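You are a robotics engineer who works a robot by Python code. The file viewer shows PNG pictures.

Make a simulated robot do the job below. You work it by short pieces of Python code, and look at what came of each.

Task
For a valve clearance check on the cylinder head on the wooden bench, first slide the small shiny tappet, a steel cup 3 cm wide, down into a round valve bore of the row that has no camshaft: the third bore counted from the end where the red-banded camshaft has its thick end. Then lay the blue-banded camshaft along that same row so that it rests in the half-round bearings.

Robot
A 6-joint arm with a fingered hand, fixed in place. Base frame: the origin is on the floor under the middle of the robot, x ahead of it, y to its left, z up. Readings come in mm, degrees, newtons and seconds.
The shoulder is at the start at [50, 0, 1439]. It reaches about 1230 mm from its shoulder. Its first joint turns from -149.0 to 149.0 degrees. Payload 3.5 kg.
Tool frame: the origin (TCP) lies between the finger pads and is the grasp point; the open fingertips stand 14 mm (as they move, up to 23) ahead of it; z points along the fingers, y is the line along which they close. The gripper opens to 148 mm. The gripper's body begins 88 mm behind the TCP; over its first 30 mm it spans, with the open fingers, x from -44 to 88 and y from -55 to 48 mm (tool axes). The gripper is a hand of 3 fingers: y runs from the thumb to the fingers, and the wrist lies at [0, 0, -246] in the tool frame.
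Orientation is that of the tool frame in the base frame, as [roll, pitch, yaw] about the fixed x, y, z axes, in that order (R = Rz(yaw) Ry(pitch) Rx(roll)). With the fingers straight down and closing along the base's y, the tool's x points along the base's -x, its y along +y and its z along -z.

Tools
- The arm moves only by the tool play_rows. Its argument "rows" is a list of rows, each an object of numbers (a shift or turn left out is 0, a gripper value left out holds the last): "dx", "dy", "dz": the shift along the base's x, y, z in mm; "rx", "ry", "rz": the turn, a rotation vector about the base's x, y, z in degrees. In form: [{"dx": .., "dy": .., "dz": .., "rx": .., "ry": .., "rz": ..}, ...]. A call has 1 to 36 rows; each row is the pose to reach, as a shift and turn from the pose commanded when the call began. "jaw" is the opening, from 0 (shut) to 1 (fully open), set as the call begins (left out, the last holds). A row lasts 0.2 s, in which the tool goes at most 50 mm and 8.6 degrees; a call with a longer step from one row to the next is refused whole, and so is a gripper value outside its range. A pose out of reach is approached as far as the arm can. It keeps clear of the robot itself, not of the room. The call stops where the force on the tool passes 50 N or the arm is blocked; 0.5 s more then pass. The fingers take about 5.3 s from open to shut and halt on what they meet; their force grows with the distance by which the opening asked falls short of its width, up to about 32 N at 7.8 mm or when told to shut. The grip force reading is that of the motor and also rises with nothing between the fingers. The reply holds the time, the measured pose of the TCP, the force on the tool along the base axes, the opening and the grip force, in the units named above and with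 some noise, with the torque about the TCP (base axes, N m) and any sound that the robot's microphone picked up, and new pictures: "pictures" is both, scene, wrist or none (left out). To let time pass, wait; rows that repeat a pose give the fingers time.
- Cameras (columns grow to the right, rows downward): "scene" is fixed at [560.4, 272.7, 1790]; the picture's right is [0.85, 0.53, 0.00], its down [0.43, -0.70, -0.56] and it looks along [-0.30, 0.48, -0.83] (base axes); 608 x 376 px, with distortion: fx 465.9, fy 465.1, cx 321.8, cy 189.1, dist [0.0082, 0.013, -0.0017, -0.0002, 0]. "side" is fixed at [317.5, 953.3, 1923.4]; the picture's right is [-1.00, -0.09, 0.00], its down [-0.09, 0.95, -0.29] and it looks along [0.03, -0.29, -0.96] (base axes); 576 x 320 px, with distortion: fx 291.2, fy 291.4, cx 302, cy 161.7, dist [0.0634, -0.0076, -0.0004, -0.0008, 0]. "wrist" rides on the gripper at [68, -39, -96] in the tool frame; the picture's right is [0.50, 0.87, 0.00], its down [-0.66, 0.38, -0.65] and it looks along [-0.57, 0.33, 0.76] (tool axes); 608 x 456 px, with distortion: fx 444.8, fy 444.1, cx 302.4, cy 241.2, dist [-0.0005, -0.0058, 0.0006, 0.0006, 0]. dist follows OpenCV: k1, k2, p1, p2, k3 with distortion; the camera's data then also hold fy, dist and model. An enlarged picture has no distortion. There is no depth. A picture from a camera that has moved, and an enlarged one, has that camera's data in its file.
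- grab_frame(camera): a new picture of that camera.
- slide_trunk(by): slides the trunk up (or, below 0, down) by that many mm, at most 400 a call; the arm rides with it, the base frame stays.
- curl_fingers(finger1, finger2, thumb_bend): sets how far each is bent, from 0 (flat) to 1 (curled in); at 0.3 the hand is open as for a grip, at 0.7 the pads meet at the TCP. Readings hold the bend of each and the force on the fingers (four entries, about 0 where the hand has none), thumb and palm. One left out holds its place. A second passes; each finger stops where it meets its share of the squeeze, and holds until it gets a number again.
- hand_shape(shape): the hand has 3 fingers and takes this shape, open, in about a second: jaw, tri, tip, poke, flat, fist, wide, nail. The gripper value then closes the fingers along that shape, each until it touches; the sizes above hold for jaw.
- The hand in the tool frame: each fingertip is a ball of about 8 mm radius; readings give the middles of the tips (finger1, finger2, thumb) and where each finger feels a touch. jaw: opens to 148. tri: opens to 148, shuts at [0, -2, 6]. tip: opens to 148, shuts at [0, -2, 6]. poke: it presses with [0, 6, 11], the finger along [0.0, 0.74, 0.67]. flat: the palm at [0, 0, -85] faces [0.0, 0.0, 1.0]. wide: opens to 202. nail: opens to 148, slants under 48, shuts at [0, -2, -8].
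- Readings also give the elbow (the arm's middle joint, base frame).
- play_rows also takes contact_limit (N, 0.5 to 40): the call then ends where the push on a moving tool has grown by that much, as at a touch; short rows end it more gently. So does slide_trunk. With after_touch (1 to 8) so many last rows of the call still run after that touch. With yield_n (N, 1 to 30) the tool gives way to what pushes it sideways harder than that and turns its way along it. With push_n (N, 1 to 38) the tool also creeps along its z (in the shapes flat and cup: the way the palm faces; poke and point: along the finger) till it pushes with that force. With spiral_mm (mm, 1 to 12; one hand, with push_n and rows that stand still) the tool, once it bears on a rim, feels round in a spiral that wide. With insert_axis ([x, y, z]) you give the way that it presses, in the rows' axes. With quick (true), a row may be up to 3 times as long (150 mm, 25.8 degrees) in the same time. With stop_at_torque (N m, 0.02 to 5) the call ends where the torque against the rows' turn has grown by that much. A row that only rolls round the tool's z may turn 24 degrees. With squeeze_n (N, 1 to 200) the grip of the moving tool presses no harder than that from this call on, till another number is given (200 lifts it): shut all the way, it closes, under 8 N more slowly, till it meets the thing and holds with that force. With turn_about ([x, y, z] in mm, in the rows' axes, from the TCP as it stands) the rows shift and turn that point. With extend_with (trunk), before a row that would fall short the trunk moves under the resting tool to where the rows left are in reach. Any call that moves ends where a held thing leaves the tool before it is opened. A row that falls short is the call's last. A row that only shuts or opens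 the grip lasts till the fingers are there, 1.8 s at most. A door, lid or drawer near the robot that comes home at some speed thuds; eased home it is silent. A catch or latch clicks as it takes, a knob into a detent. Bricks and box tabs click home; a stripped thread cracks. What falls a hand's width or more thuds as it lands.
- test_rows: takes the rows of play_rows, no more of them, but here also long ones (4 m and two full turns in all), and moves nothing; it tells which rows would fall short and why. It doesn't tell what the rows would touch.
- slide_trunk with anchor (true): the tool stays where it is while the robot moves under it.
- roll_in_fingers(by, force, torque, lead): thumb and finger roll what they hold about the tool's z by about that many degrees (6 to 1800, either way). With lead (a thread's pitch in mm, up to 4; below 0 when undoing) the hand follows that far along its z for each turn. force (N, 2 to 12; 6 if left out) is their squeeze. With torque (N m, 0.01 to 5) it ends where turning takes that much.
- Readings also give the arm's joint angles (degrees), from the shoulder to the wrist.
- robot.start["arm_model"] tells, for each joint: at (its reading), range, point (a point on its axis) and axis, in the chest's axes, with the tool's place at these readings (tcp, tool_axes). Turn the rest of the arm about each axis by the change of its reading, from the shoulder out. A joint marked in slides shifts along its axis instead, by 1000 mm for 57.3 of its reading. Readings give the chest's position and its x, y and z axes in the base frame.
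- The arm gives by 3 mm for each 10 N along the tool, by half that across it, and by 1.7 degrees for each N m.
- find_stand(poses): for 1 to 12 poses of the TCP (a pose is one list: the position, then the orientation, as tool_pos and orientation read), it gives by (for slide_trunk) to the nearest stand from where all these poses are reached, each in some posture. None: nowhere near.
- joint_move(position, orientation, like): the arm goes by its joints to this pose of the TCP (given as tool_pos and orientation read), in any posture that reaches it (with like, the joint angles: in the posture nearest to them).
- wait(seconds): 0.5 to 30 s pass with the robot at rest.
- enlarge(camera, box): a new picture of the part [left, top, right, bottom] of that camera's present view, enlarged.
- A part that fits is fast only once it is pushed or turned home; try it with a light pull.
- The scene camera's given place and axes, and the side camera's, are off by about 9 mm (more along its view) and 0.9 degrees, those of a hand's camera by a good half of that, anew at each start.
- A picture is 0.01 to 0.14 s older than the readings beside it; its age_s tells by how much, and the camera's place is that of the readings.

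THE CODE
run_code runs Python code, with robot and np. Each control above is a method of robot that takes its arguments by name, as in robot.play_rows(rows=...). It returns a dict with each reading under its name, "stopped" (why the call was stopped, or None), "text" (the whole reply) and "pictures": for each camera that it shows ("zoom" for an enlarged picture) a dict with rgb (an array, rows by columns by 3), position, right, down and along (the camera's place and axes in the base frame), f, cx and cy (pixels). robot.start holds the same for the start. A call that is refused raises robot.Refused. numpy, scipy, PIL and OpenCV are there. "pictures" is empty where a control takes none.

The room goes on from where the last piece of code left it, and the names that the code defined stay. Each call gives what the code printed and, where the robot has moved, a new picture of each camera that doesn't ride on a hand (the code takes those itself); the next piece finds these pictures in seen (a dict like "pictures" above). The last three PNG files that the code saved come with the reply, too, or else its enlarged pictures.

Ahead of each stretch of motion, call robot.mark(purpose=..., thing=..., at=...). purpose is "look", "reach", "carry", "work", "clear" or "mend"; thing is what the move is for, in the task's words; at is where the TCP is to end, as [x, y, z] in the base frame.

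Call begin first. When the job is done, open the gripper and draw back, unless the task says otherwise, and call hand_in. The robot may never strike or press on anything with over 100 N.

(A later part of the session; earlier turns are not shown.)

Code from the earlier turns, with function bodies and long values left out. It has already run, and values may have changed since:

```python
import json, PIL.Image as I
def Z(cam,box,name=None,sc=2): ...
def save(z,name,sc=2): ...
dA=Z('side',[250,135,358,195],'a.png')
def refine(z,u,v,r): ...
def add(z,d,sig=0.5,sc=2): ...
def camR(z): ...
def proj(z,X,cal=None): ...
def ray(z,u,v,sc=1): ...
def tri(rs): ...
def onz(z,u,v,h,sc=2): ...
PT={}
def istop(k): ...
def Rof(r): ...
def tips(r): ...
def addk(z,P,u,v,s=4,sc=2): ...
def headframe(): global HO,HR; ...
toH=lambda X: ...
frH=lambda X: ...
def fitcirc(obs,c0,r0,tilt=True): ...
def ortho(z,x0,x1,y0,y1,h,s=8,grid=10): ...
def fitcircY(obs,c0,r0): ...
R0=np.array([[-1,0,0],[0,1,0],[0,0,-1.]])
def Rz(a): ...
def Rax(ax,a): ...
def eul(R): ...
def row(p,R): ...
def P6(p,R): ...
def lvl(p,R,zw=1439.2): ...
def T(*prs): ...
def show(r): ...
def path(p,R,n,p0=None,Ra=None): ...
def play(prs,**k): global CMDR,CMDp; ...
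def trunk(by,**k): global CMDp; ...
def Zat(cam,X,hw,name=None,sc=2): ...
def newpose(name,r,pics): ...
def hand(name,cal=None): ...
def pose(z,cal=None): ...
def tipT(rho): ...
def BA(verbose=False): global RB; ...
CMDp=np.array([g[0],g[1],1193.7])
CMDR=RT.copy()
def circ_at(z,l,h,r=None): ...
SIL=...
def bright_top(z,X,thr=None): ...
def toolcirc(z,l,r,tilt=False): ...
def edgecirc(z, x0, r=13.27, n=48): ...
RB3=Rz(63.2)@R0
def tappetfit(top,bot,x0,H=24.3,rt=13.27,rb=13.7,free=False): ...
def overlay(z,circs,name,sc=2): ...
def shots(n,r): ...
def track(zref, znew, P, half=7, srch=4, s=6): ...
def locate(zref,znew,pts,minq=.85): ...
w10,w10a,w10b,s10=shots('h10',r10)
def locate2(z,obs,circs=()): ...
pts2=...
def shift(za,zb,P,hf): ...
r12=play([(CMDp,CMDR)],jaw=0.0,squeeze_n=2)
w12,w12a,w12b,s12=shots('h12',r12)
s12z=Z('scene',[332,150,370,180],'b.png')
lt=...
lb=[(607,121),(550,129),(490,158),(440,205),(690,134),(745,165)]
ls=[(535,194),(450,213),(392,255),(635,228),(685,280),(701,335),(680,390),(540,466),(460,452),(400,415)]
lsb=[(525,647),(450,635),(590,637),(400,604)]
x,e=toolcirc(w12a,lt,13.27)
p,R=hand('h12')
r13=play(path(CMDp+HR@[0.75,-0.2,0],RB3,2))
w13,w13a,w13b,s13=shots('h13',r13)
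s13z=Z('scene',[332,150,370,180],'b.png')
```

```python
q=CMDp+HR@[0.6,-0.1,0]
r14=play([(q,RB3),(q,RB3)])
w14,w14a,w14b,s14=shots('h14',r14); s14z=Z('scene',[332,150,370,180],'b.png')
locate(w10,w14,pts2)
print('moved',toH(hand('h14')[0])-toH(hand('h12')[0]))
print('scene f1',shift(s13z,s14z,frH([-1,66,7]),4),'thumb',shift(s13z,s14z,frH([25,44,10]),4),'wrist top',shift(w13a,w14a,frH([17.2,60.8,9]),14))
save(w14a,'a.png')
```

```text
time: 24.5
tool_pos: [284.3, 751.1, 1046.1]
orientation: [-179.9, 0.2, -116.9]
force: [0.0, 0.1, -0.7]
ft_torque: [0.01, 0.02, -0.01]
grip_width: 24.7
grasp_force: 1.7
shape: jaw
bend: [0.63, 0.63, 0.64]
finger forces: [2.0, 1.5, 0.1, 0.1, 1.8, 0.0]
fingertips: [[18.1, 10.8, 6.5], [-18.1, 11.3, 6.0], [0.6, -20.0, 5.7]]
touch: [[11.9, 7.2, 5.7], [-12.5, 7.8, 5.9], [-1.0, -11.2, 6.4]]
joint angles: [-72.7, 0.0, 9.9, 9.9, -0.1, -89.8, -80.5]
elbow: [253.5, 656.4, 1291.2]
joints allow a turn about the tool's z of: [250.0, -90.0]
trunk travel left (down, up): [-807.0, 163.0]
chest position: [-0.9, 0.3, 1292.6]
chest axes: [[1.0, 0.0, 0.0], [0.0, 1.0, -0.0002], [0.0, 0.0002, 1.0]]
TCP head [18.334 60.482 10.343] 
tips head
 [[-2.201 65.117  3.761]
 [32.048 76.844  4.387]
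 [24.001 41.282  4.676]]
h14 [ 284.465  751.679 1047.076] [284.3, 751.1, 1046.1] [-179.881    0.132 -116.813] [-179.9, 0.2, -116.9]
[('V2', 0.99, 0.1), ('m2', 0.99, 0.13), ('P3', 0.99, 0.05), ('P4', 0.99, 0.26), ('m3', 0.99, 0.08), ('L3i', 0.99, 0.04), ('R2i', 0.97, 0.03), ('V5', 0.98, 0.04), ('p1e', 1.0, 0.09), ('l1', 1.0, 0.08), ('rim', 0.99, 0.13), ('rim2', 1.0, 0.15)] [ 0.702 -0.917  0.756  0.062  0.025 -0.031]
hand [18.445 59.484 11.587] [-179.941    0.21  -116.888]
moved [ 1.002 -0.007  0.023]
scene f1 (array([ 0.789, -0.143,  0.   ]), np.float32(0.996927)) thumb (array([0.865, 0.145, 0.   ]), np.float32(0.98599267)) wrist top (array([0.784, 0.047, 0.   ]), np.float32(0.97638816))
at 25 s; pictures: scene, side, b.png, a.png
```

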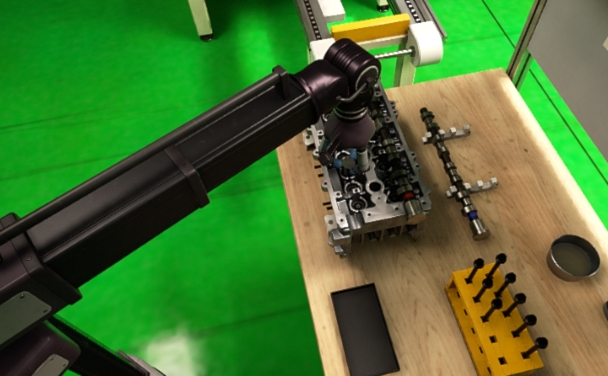

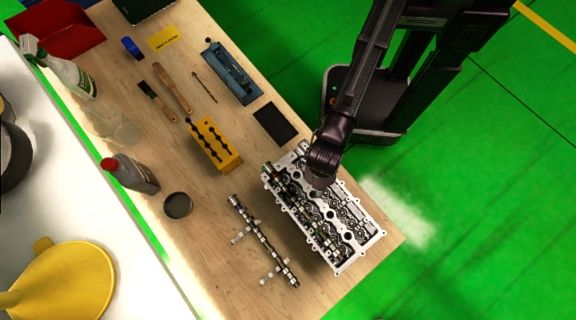

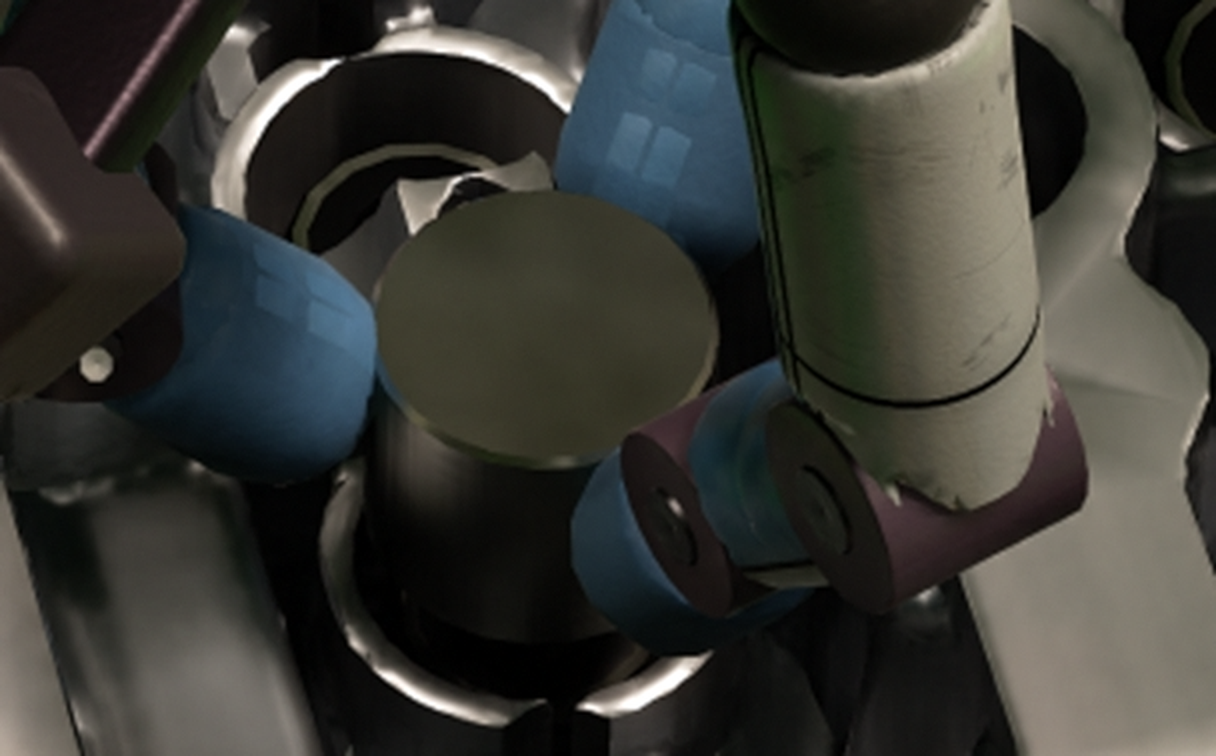

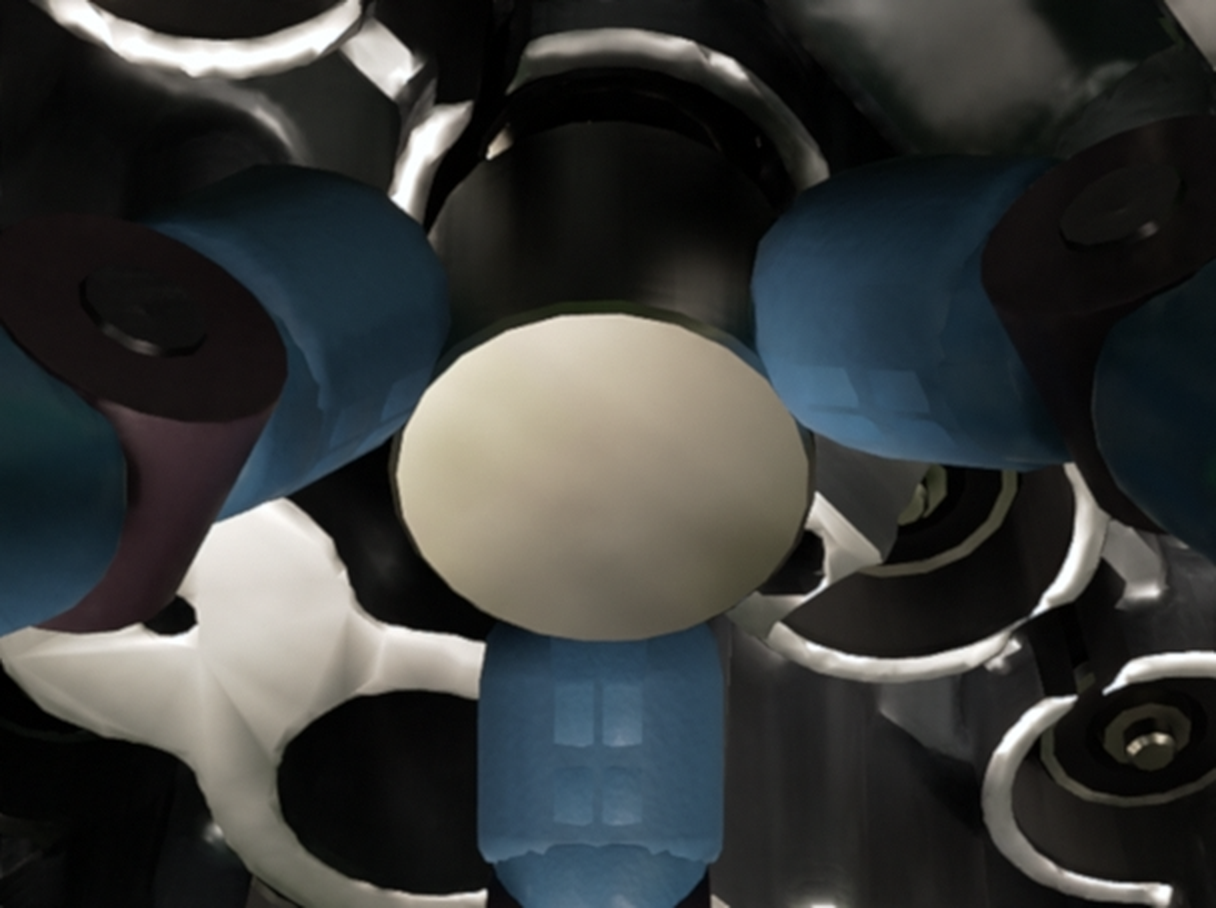

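```python
robot.mark(purpose='clear',thing='tappet',at=[float(CMDp[0]),float(CMDp[1]),float(HO[2]+62)])
r15=play([(CMDp,CMDR)],jaw=0.212)
w15,w15a,w15b,s15=shots('h15',r15); s15z=Z('scene',[332,150,370,180],'b.png');save(w15a,'a.png')
```

```text
time: 25.5
tool_pos: [284.3, 750.9, 1046.2]
orientation: [-179.9, 0.2, -116.9]
force: [0.1, 0.0, 1.2]
mean force: [0.2, 0.07, -0.15]
ft_torque: [0.03, -0.05, -0.02]
grip_width: 30.0
grasp_force: 0.1
shape: jaw
bend: [0.62, 0.62, 0.62]
finger forces: [0.0, 0.6, 0.1, 0.1, 0.1, 0.0]
fingertips: [[20.0, 12.0, 5.4], [-20.4, 12.5, 5.7], [-0.7, -23.0, 5.5]]
touch: [-, [-27.2, 11.5, 11.2], -]
joint angles: [-72.7, 0.0, 9.9, 9.9, -0.1, -89.8, -80.5]
elbow: [253.6, 651.5, 1293.8]
joints allow a turn about the tool's z of: [250.0, -90.0]
trunk travel left (down, up): [-807.0, 163.0]
chest position: [-1.0, 0.2, 1292.6]
chest axes: [[1.0, 0.0, 0.0001], [0.0, 1.0, -0.0001], [-0.0001, 0.0001, 1.0]]
TCP head [18.192 60.34  10.443] 
tips head
 [[-4.526 65.527  4.953]
 [33.719 78.558  4.793]
 [26.027 38.694  4.986]]
h15 [ 284.455  751.492 1047.187] [284.3, 750.9, 1046.2] [-179.885    0.139 -116.806] [-179.9, 0.2, -116.9]
at 26 s; pictures: scene, side, b.png, a.png
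```

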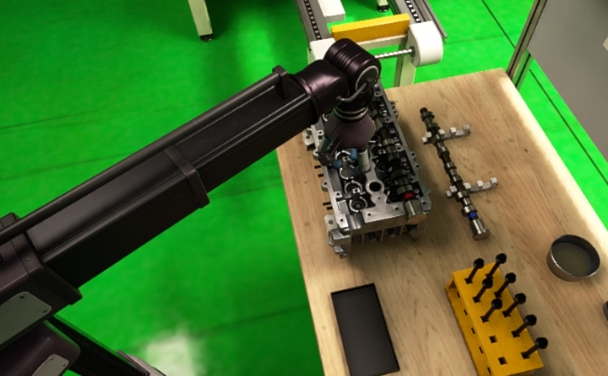

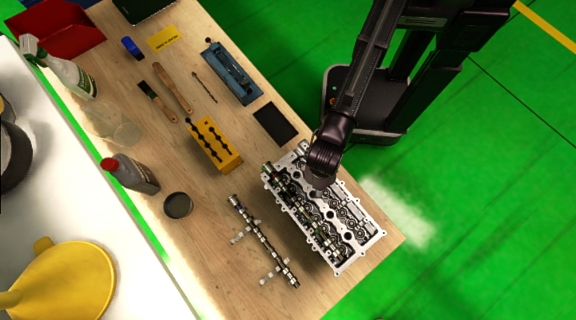

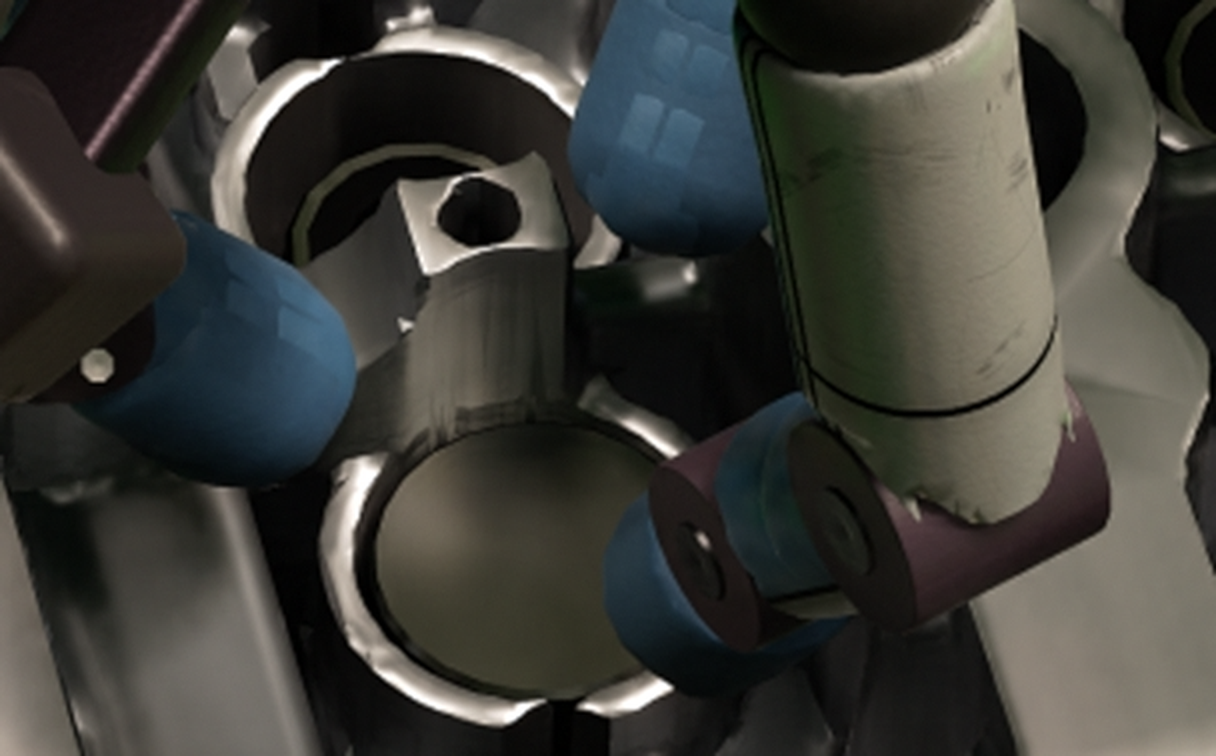

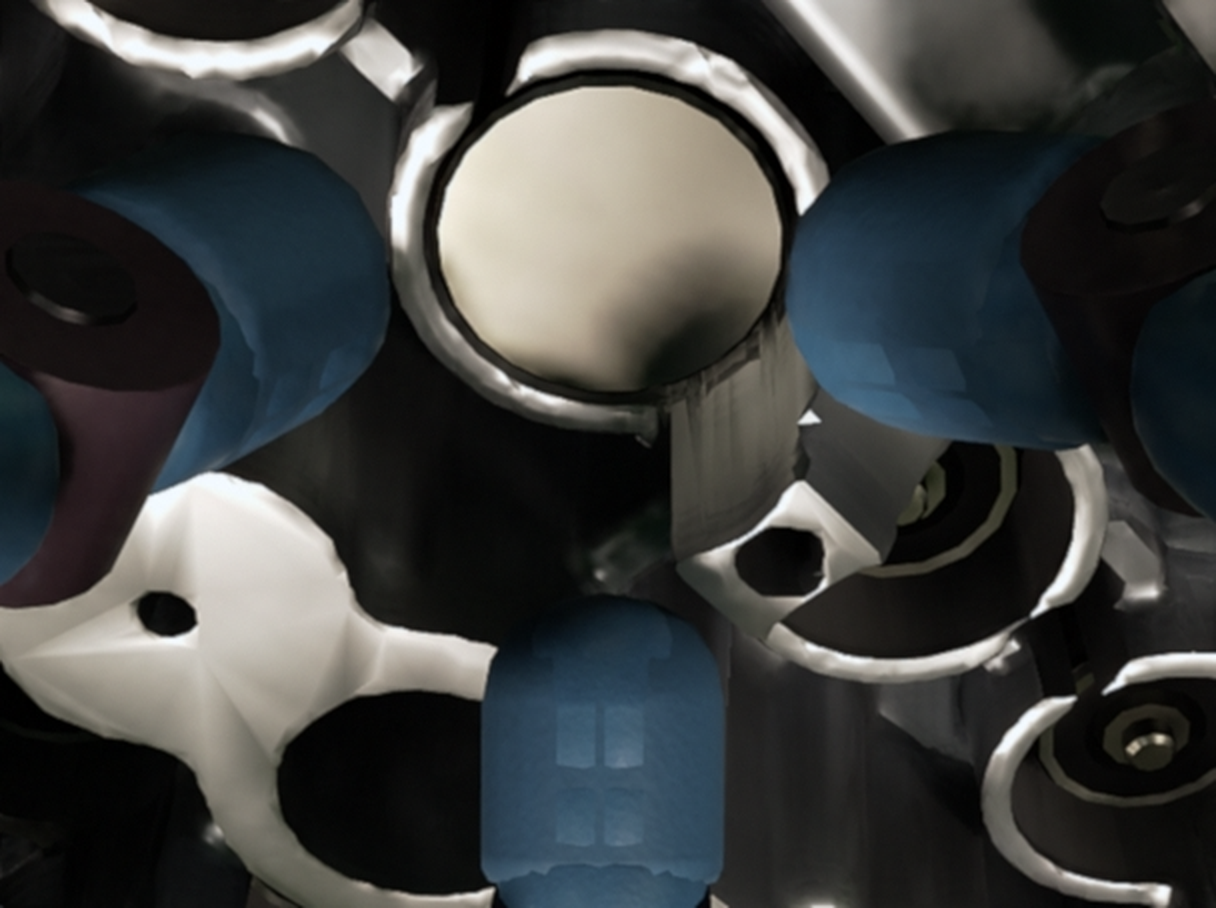

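```python
r16=trunk(48)
w16=Z('wrist',[0,0,608,456]);s16z=Z('scene',[332,150,370,180],'c.png');newpose('h16',r16,[w16,s16z])
dK3=Z('side',[215,205,311,259]); dK0=Z('side',[200,185,296,239]); sK3=Z('scene',[395,135,520,213])
a=np.hstack([ortho(dK3,225,305,0,150,-109.6,7),ortho(sK3,225,305,0,150,-109.6,7)])
b=np.hstack([ortho(dK0,225,305,-115,10,-109.6,7),ortho(dA,72,152,-95,30,-1,7)])
I.fromarray(a).save('a.png');I.fromarray(b).save('b.png')
```

```text
time: 26.7
tool_pos: [285.4, 750.5, 1094.8]
orientation: [-179.9, 0.2, -116.9]
force: [-1.0, -0.5, 0.9]
ft_torque: [-0.03, -0.02, -0.01]
grip_width: 30.2
grasp_force: 0.0
shape: jaw
bend: [0.62, 0.62, 0.62]
finger forces: [0.1, 0.1, 0.1, 0.0, 0.0, 0.0]
fingertips: [[20.0, 12.0, 5.4], [-20.4, 12.5, 5.7], [-0.7, -23.0, 5.5]]
joint angles: [-72.7, 0.0, 9.9, 9.9, -0.1, -89.8, -80.5]
elbow: [252.6, 656.6, 1339.6]
trunk travel left (down, up): [-855.0, 115.0]
chest position: [0.0, -1.5, 1339.7]
chest axes: [[1.0, 0.0, 0.0001], [0.0, 1.0, 0.0], [-0.0001, 0.0, 1.0]]
TCP head [18.687 59.28  59.043] 
tips head
 [[-4.031 64.466 53.553]
 [34.214 77.498 53.393]
 [26.522 37.633 53.586]]
h16 [ 285.879  751.878 1095.515] [285.4, 750.5, 1094.8] [-179.799    0.044 -116.709] [-179.9, 0.2, -116.9]
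at 27 s; pictures: scene, side, c.png, a.png, b.png
```

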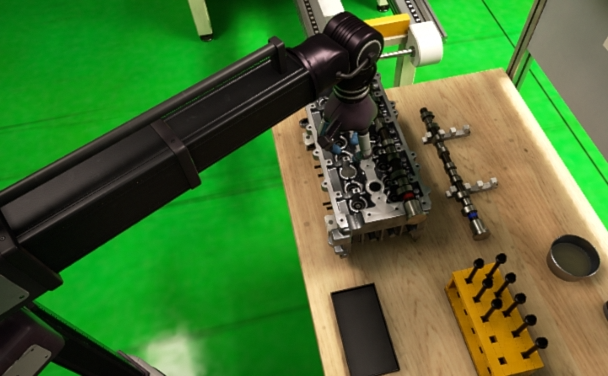

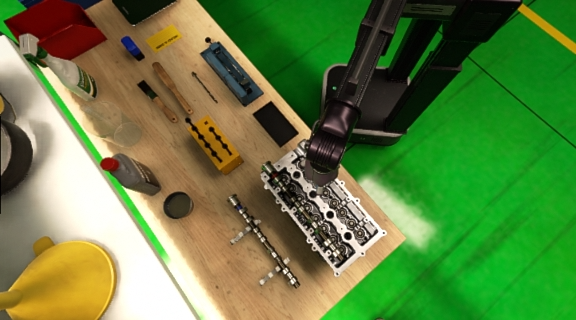

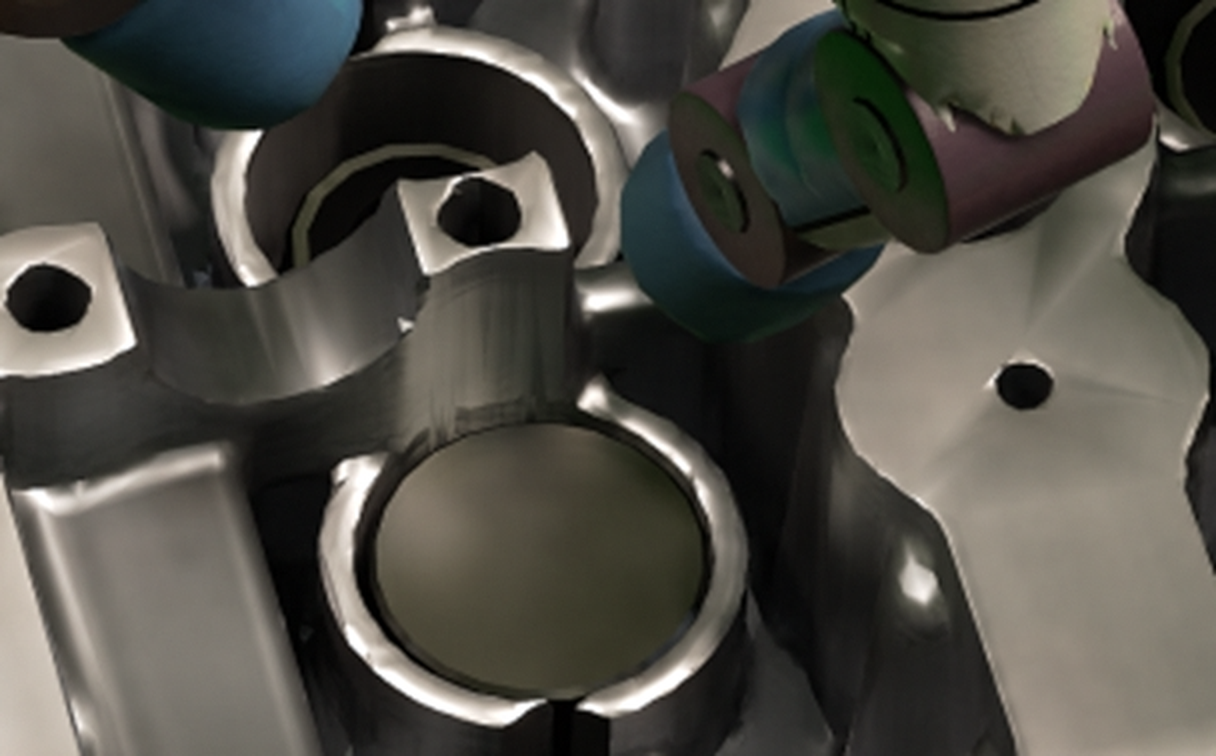

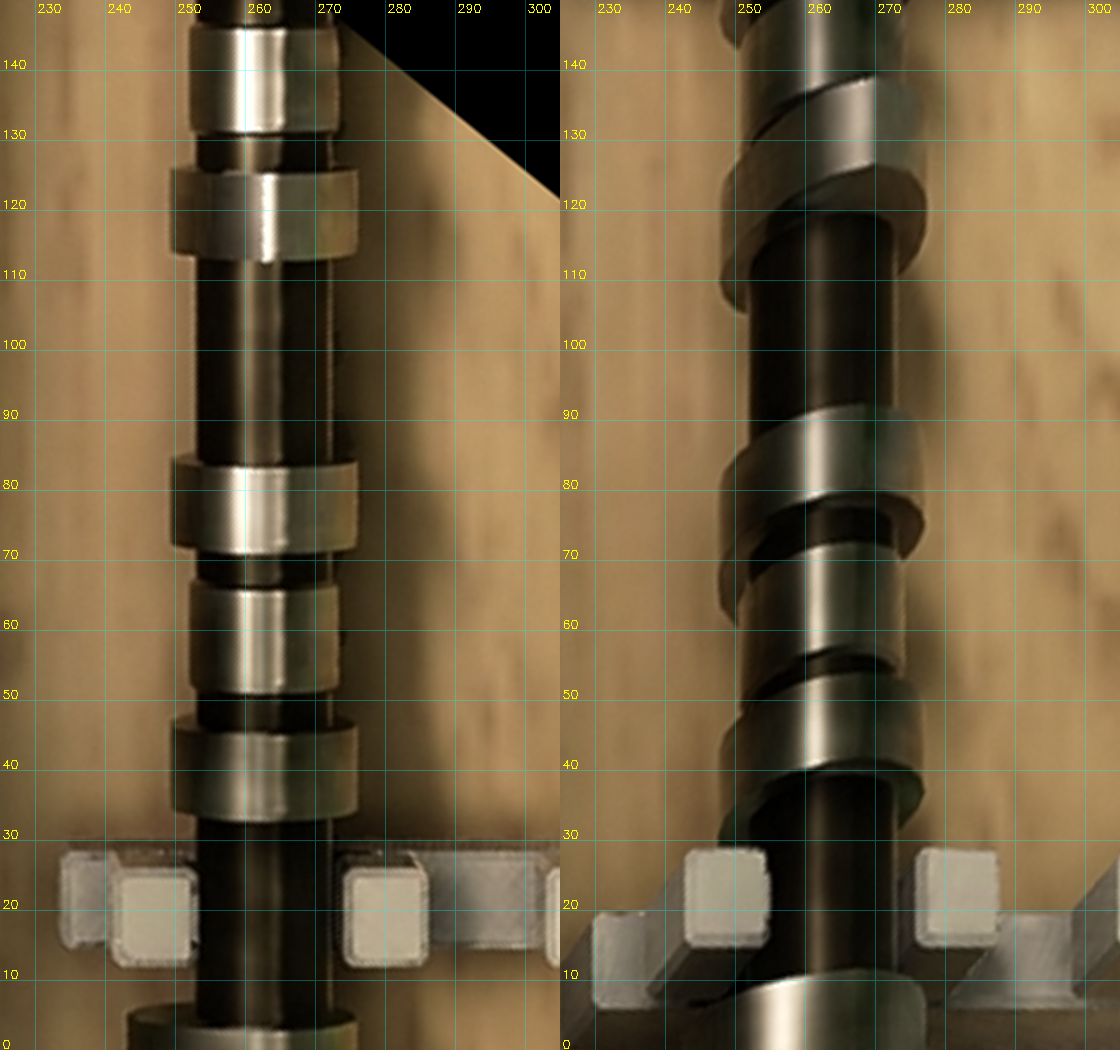

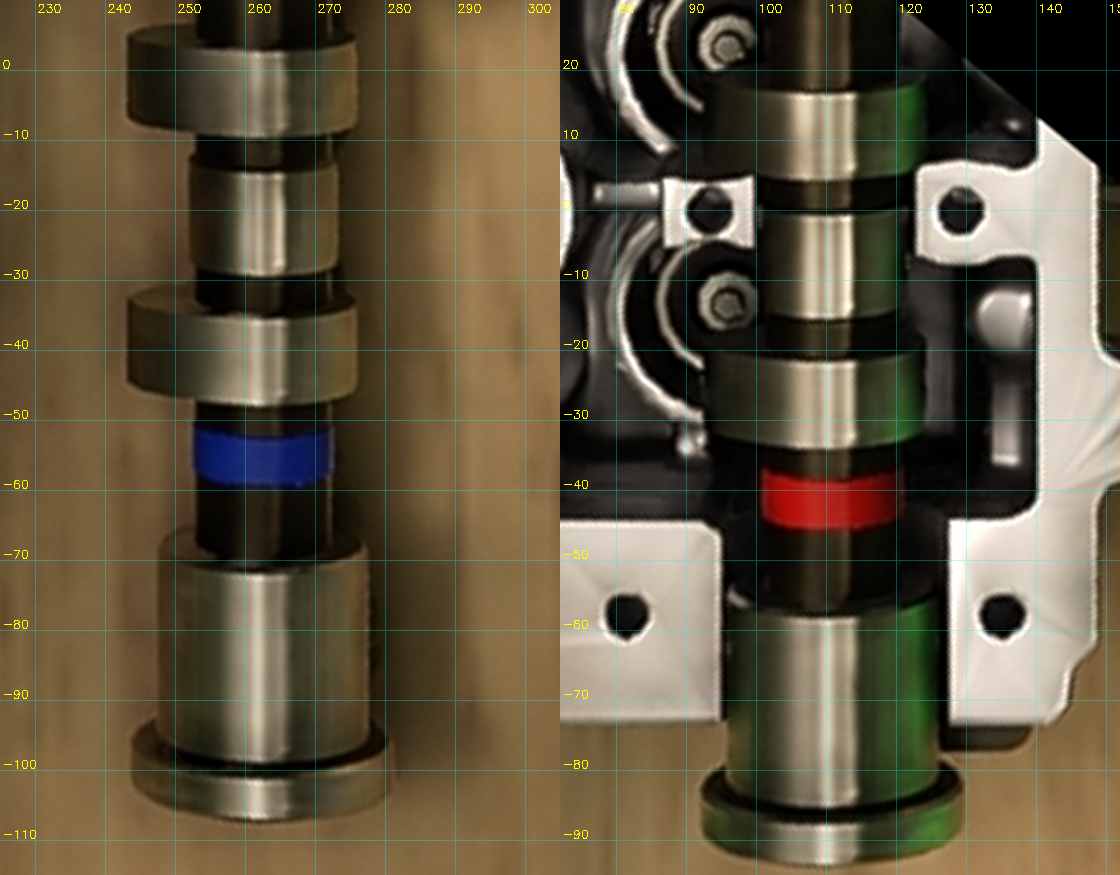

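```python
az=np.degrees(np.arctan2(HR[1,0],HR[0,0]))
def Rcam(tau,dl=-6.5): return Rax(HR[:,1],tau)@Rz(az-90+dl)@R0
RG=Rcam(-7.5); G=frH([261.7,91.3,-111.6])-5.9*RG[:,2]
wv=G-245.5*RG[:,2];print(G,np.hypot(wv[0]-50,wv[1]),toH(G+tipT(60)@RG.T))
def lpath(p,R,n):
    zw=CMDp[2]-245.5*CMDR[2,2]
    return [(lvl(a,b,zw),b) for a,b in path(np.array(p),R,n)]
prs=lpath(G,RG,22); t=robot.test_rows(rows=[row(*q) for q in prs])['text'];print(t, toH(CMDp))
if t.startswith('every'):
    robot.mark(purpose='reach',thing='blue-banded camshaft',at=[float(v) for v in G])
    r17=play(prs,jaw=0.70,squeeze_n=200)
    w17=Z('wrist',[0,0,608,456],'a.png');newpose('h17',r17,[w17])
    print({k:tuple(int(t) for t in proj(w17,PT[k])*2) for k in PT if (0<proj(w17,PT[k])).all() and (proj(w17,PT[k])<[608,454]).all()})
```

```text
[434.077 944.412 930.006] 990.0790398287645 [[ 297.084  139.53  -106.942]
 [ 285.42    36.278 -108.477]
 [ 202.596   98.092 -119.381]]
every row is in reach
fingertips at the last pose, as now bent (base frame): [[431.0, 968.0, 1092.0], [456.0, 936.0, 1092.0], [416.0, 930.0, 1087.0]] [19.627 59.9   58.843]
time: 31.3
tool_pos: [433.0, 944.3, 1094.5]
orientation: [172.6, -0.7, 128.7]
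force: [1.0, 0.1, -0.3]
ft_torque: [-0.04, -0.05, -0.04]
grip_width: 102.0
grasp_force: 0.0
shape: jaw
bend: [0.42, 0.42, 0.43]
finger forces: [0.0, 0.1, 0.0, 0.0, 0.1, 0.1]
fingertips: [[51.7, 30.5, 5.6], [-51.6, 30.1, 5.8], [-0.6, -59.3, 7.0]]
joint angles: [-68.7, 0.0, 15.7, 15.7, -3.1, -83.2, 30.0]
elbow: [374.3, 830.8, 1338.3]
joints allow a turn about the tool's z of: [140.0, -200.0]
trunk travel left (down, up): [-855.0, 115.0]
chest position: [0.1, 0.4, 1339.4]
chest axes: [[1.0, 0.0, 0.0], [0.0, 1.0, -0.0004], [0.0, 0.0004, 1.0]]
TCP head [260.089  91.982  58.743] 
tips head
 [[296.538 139.992  57.75 ]
 [284.849  37.366  56.238]
 [202.487  97.908  44.158]]
h17 [ 432.297  943.61  1097.86 ] [433.0, 944.3, 1094.5] [172.57   -0.777 128.822] [172.6, -0.7, 128.7]
{'S1a': (402, 237), 'S1b': (503, 269), 'S1c': (584, 295), 'S1d': (670, 321)}
at 31 s; pictures: scene, side, a.png
```

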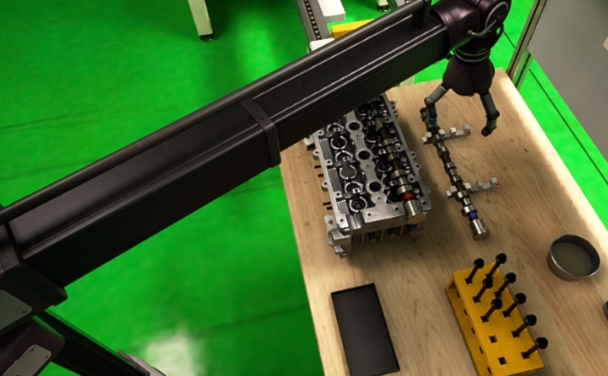

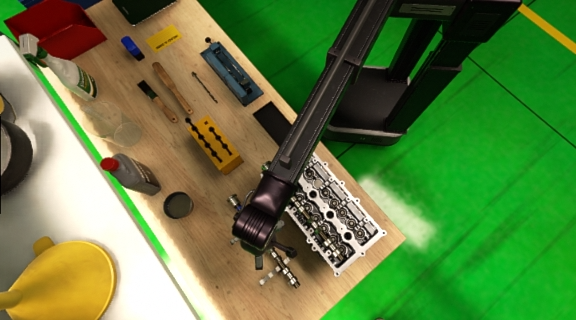

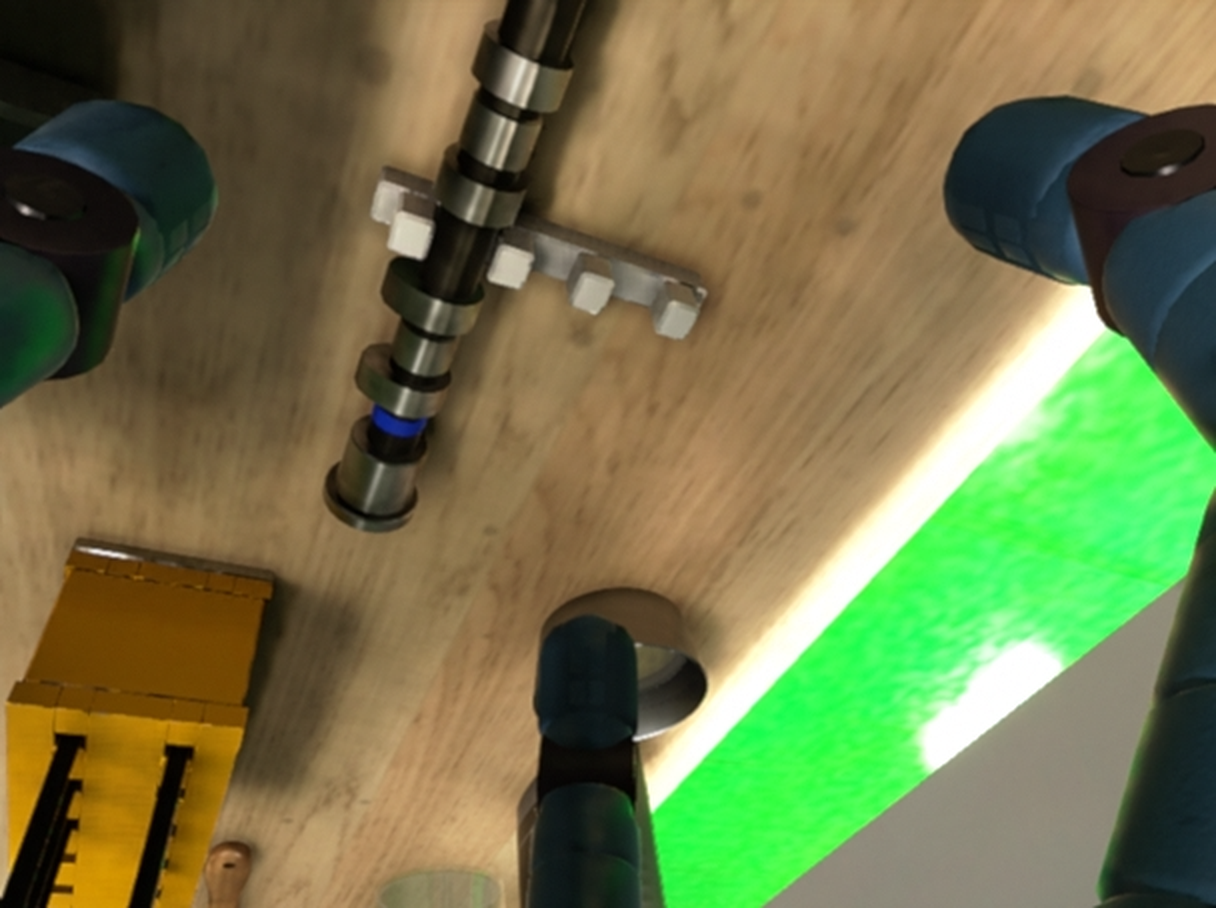

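```python
w17a=Z('wrist',[170,60,370,210]);w17a['hp']='h17'
s17=Zat('scene',tips(r17).mean(0),55);s17['hp']='h17'
r18=trunk(-130)
w18=Z('wrist',[0,0,608,456],'a.png');s18=Zat('scene',tips(r18).mean(0),50,'b.png');d18=Zat('side',tips(r18).mean(0),45,'c.png')
newpose('h18',r18,[w18,s18,d18])
print({k:tuple(int(t) for t in proj(w18,PT[k])*2) for k in PT if (0<proj(w18,PT[k])).all() and (proj(w18,PT[k])<[608,454]).all()})
```

```text
time: 33.3
tool_pos: [433.6, 945.7, 966.0]
orientation: [172.5, -0.6, 128.9]
force: [0.4, -0.1, 0.1]
ft_torque: [0.0, 0.02, 0.01]
grip_width: 102.0
grasp_force: 0.1
shape: jaw
bend: [0.42, 0.42, 0.43]
finger forces: [0.0, 0.0, 0.1, 0.1, 0.0, 0.0]
fingertips: [[51.7, 30.5, 5.6], [-51.6, 30.1, 5.8], [-0.6, -59.3, 7.0]]
joint angles: [-68.6, 0.0, 15.7, 15.7, -3.1, -83.2, 30.0]
elbow: [377.0, 831.0, 1209.7]
trunk travel left (down, up): [-725.0, 245.0]
chest position: [0.6, -0.8, 1210.2]
chest axes: [[1.0, 0.0, 0.0001], [0.0, 1.0, -0.0001], [-0.0001, 0.0001, 1.0]]
TCP head [261.503  92.548 -69.757] 
tips head
 [[297.786 140.682 -70.786]
 [286.456  38.013 -72.118]
 [203.904  98.246 -84.443]]
h18 [435.337 943.929 967.148] [433.6, 945.7, 966.0] [172.507  -0.835 128.882] [172.5, -0.6, 128.9]
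{'S1a': (362, 543), 'S1b': (513, 571), 'S1c': (631, 594), 'S1d': (752, 615)}
at 33 s; pictures: scene, side, a.png, b.png, c.png
```

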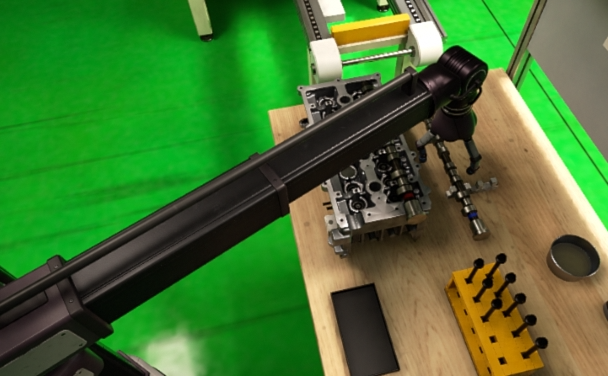

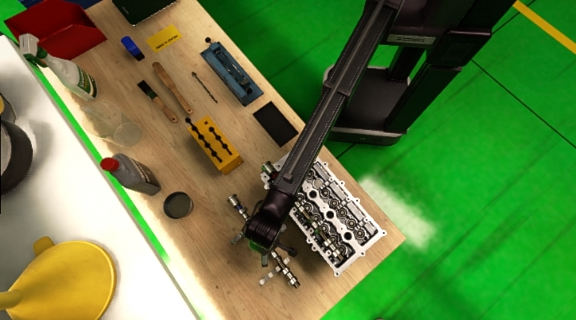

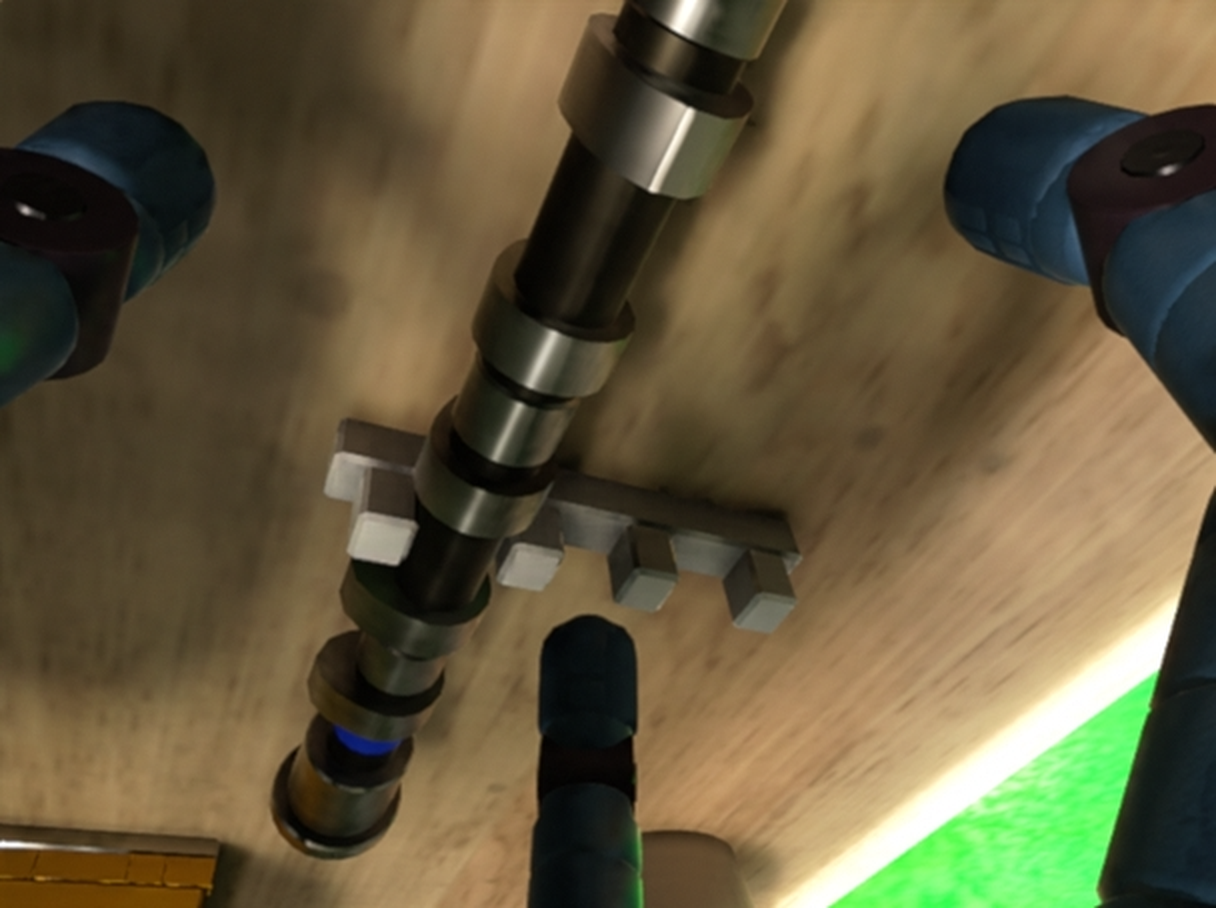

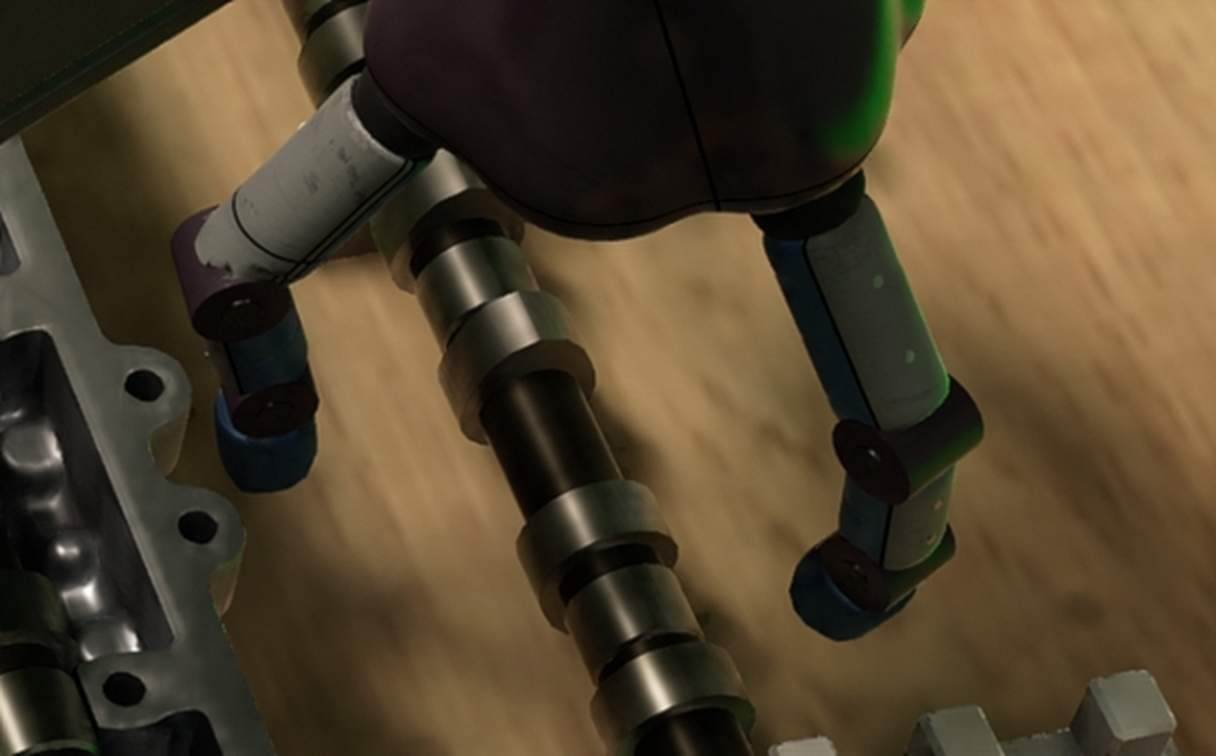

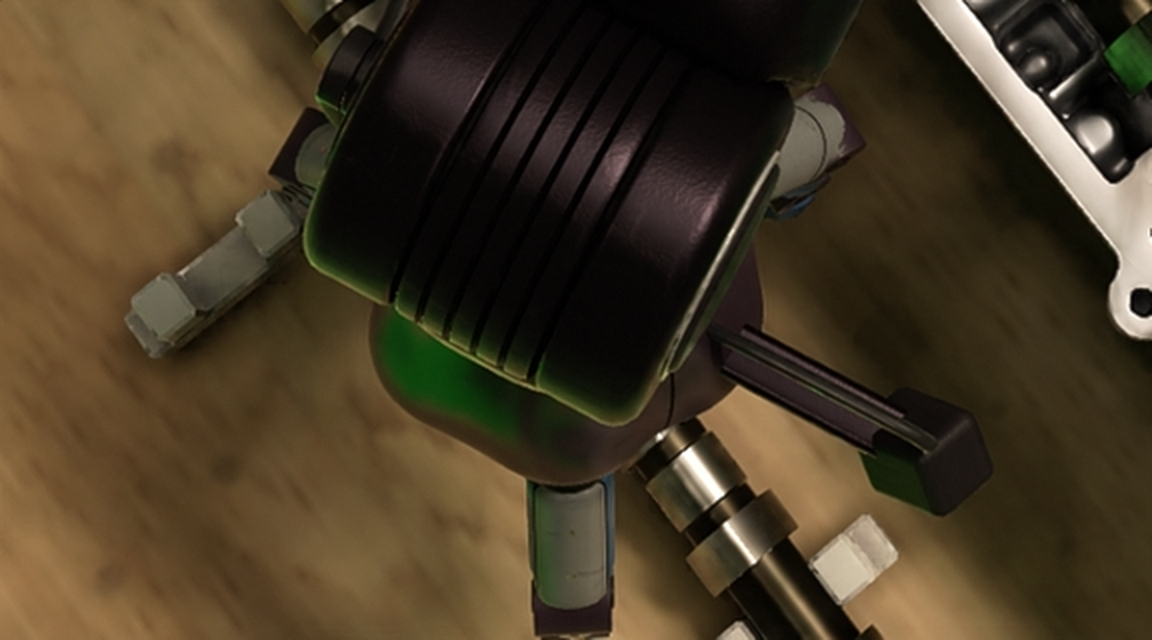

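```python
add(w17,dict(S1a=(409,239),S1b=(509,270),S1c=(590,296),S1d=(676,322)),0.6)
add(w18,dict(S1a=(382,538),S1b=(529,567),S1c=(646,589),S1d=(763,612)),0.6)
t59=tipT(59.6)
SIL+=[(w18,t59[2],[(120,100),(180,124),(213,180),(205,225),(175,262)],.5),(w18,t59[0],[(1050,96),(990,110),(952,160),(947,205),(975,246),(1030,272)],.5),(w18,t59[1],[(540,665),(553,629),(590,615),(624,629),(636,665)],.5),
(s18,t59[2],[(217,440),(235,485),(268,493),(302,483),(317,445)],.7),(s18,t59[1],[(790,592),(802,622),(838,641),(870,630)],.7)]
BA(True)
for n in ('h17','h18'): print(toH(hand(n)[0]),eul(hand(n)[1]))
p,R=hand('h18');print(toH(p+t59@R.T))
sc_=toH(PT['L4o'])[1]/238.08;print(sc_,HO)
a=np.hstack([ortho(dK3,235,295,0,150,-109.6*sc_,7),ortho(sK3,235,295,0,150,-109.6*sc_,7),ortho(w18,235,295,0,150,-109.6*sc_,7)])
I.fromarray(a).save('a.png')
```

```text
h0 [ 0.09   0.477 -0.123 -0.     0.046 -0.028]
h1 [-0.379  0.784 -0.333  0.017 -0.003 -0.06 ]
h3 [ 0.73   0.554 -0.245  0.009 -0.006  0.001]
h4 [ 0.  0.  0.  0.  0. -0.]
h5 [-0.  0. -0.  0. -0. -0.]
h6 [-0.  0.  0.  0.  0. -0.]
h8 [ 0.259 -0.716  0.862  0.03   0.001  0.04 ]
h9 [ 0. -0.  0. -0. -0. -0.]
h10 [-0. -0.  0. -0.  0.  0.]
h11 [ 0. -0.  0.  0.  0.  0.]
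h12 [-0.  0. -0.  0. -0. -0.]
h13 [-0. -0. -0. -0.  0. -0.]
h14 [ 0.  0. -0. -0. -0. -0.]
h15 [-0.  0. -0.  0. -0. -0.]
h16 [-0.  0. -0.  0. -0. -0.]
h17 [-0.175 -0.024 -0.205  0.005  0.026 -0.027]
h18 [-0.346 -1.747  0.23  -0.008 -0.026  0.006]
rms 0.541255707988056 {'scene': array([-8.524, -0.374, -1.349, -1.045, -1.724,  0.272]), 'side': array([ 2.338, -1.982,  3.298, -0.766, -0.118, -0.418]), 'wrist': array([ 3.982,  4.575,  6.187, -0.209, -0.301,  0.023])} ball 8.895454326856171 sd wrist [0.226 0.229 0.328 0.077 0.078 0.074]
wrist h1 [9.388 8.933 8.258 7.99  8.298]
wrist h1 [9.182 8.802 8.57  8.662 8.719 8.992]
wrist h1 [8.973 8.817 8.189 8.793 9.22 ]
wrist h0 [9.093 9.028 8.706 8.968 8.983]
side h1 [ 8.049  8.914  9.804 10.045]
side h1 [9.074 9.118 8.725 8.6  ]
scene h1 [8.406 8.82  9.496 8.332]
scene h0 [9.581 8.923 8.901 9.402 9.317]
scene h0 [8.851 9.027 8.984 9.541 9.097 9.654]
side h0 [ 9.128  9.428  9.338  9.416 10.743]
side h0 [9.858 9.281 9.289 9.291]
wrist h3 [9.625 9.054 8.295 7.94  7.934]
wrist h3 [8.956 8.855 8.616 8.453 8.586 9.084]
wrist h3 [8.763 8.965 8.257 9.007 9.085]
scene h3 [8.602 8.661 9.786 8.613]
side h3 [8.647 9.129 9.623]
side h3 [9.95  9.034]
wrist h18 [9.018 8.884 8.637 8.464 9.45 ]
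wrist h18 [ 9.27   8.963  8.178  8.167  8.291 10.309]
wrist h18 [8.928 8.68  8.197 8.582 8.67 ]
scene h18 [9.664 9.552 8.671 8.914 8.315]
scene h18 [8.586 9.051 9.737 9.289]
T [403.134 545.379 927.559] [ -43.729 -169.35  -107.766] [0.376 0.391 0.587]
V3 [ 284.3    751.754 1009.493] [ 18.135  60.617 -25.832] [0.297 0.387 0.491]
L4o [ 133.021  852.191 1035.388] [-17.845 238.601   0.063] [0.442 0.505 0.477]
S1a [475.384 885.019 929.667] [ 247.491   19.77  -105.658] [0.424 0.481 0.565]
[258.794  91.772  60.65 ] [172.602  -0.759 128.734]
[259.349  89.995 -68.521] [172.489  -0.695 128.897]
[[294.974 138.119 -69.849]
 [284.018  35.483 -71.101]
 [201.379  96.35  -82.161]]
1.0021899419029412 [ 314.331  696.063 1035.325]
at 33 s; pictures: a.png
```

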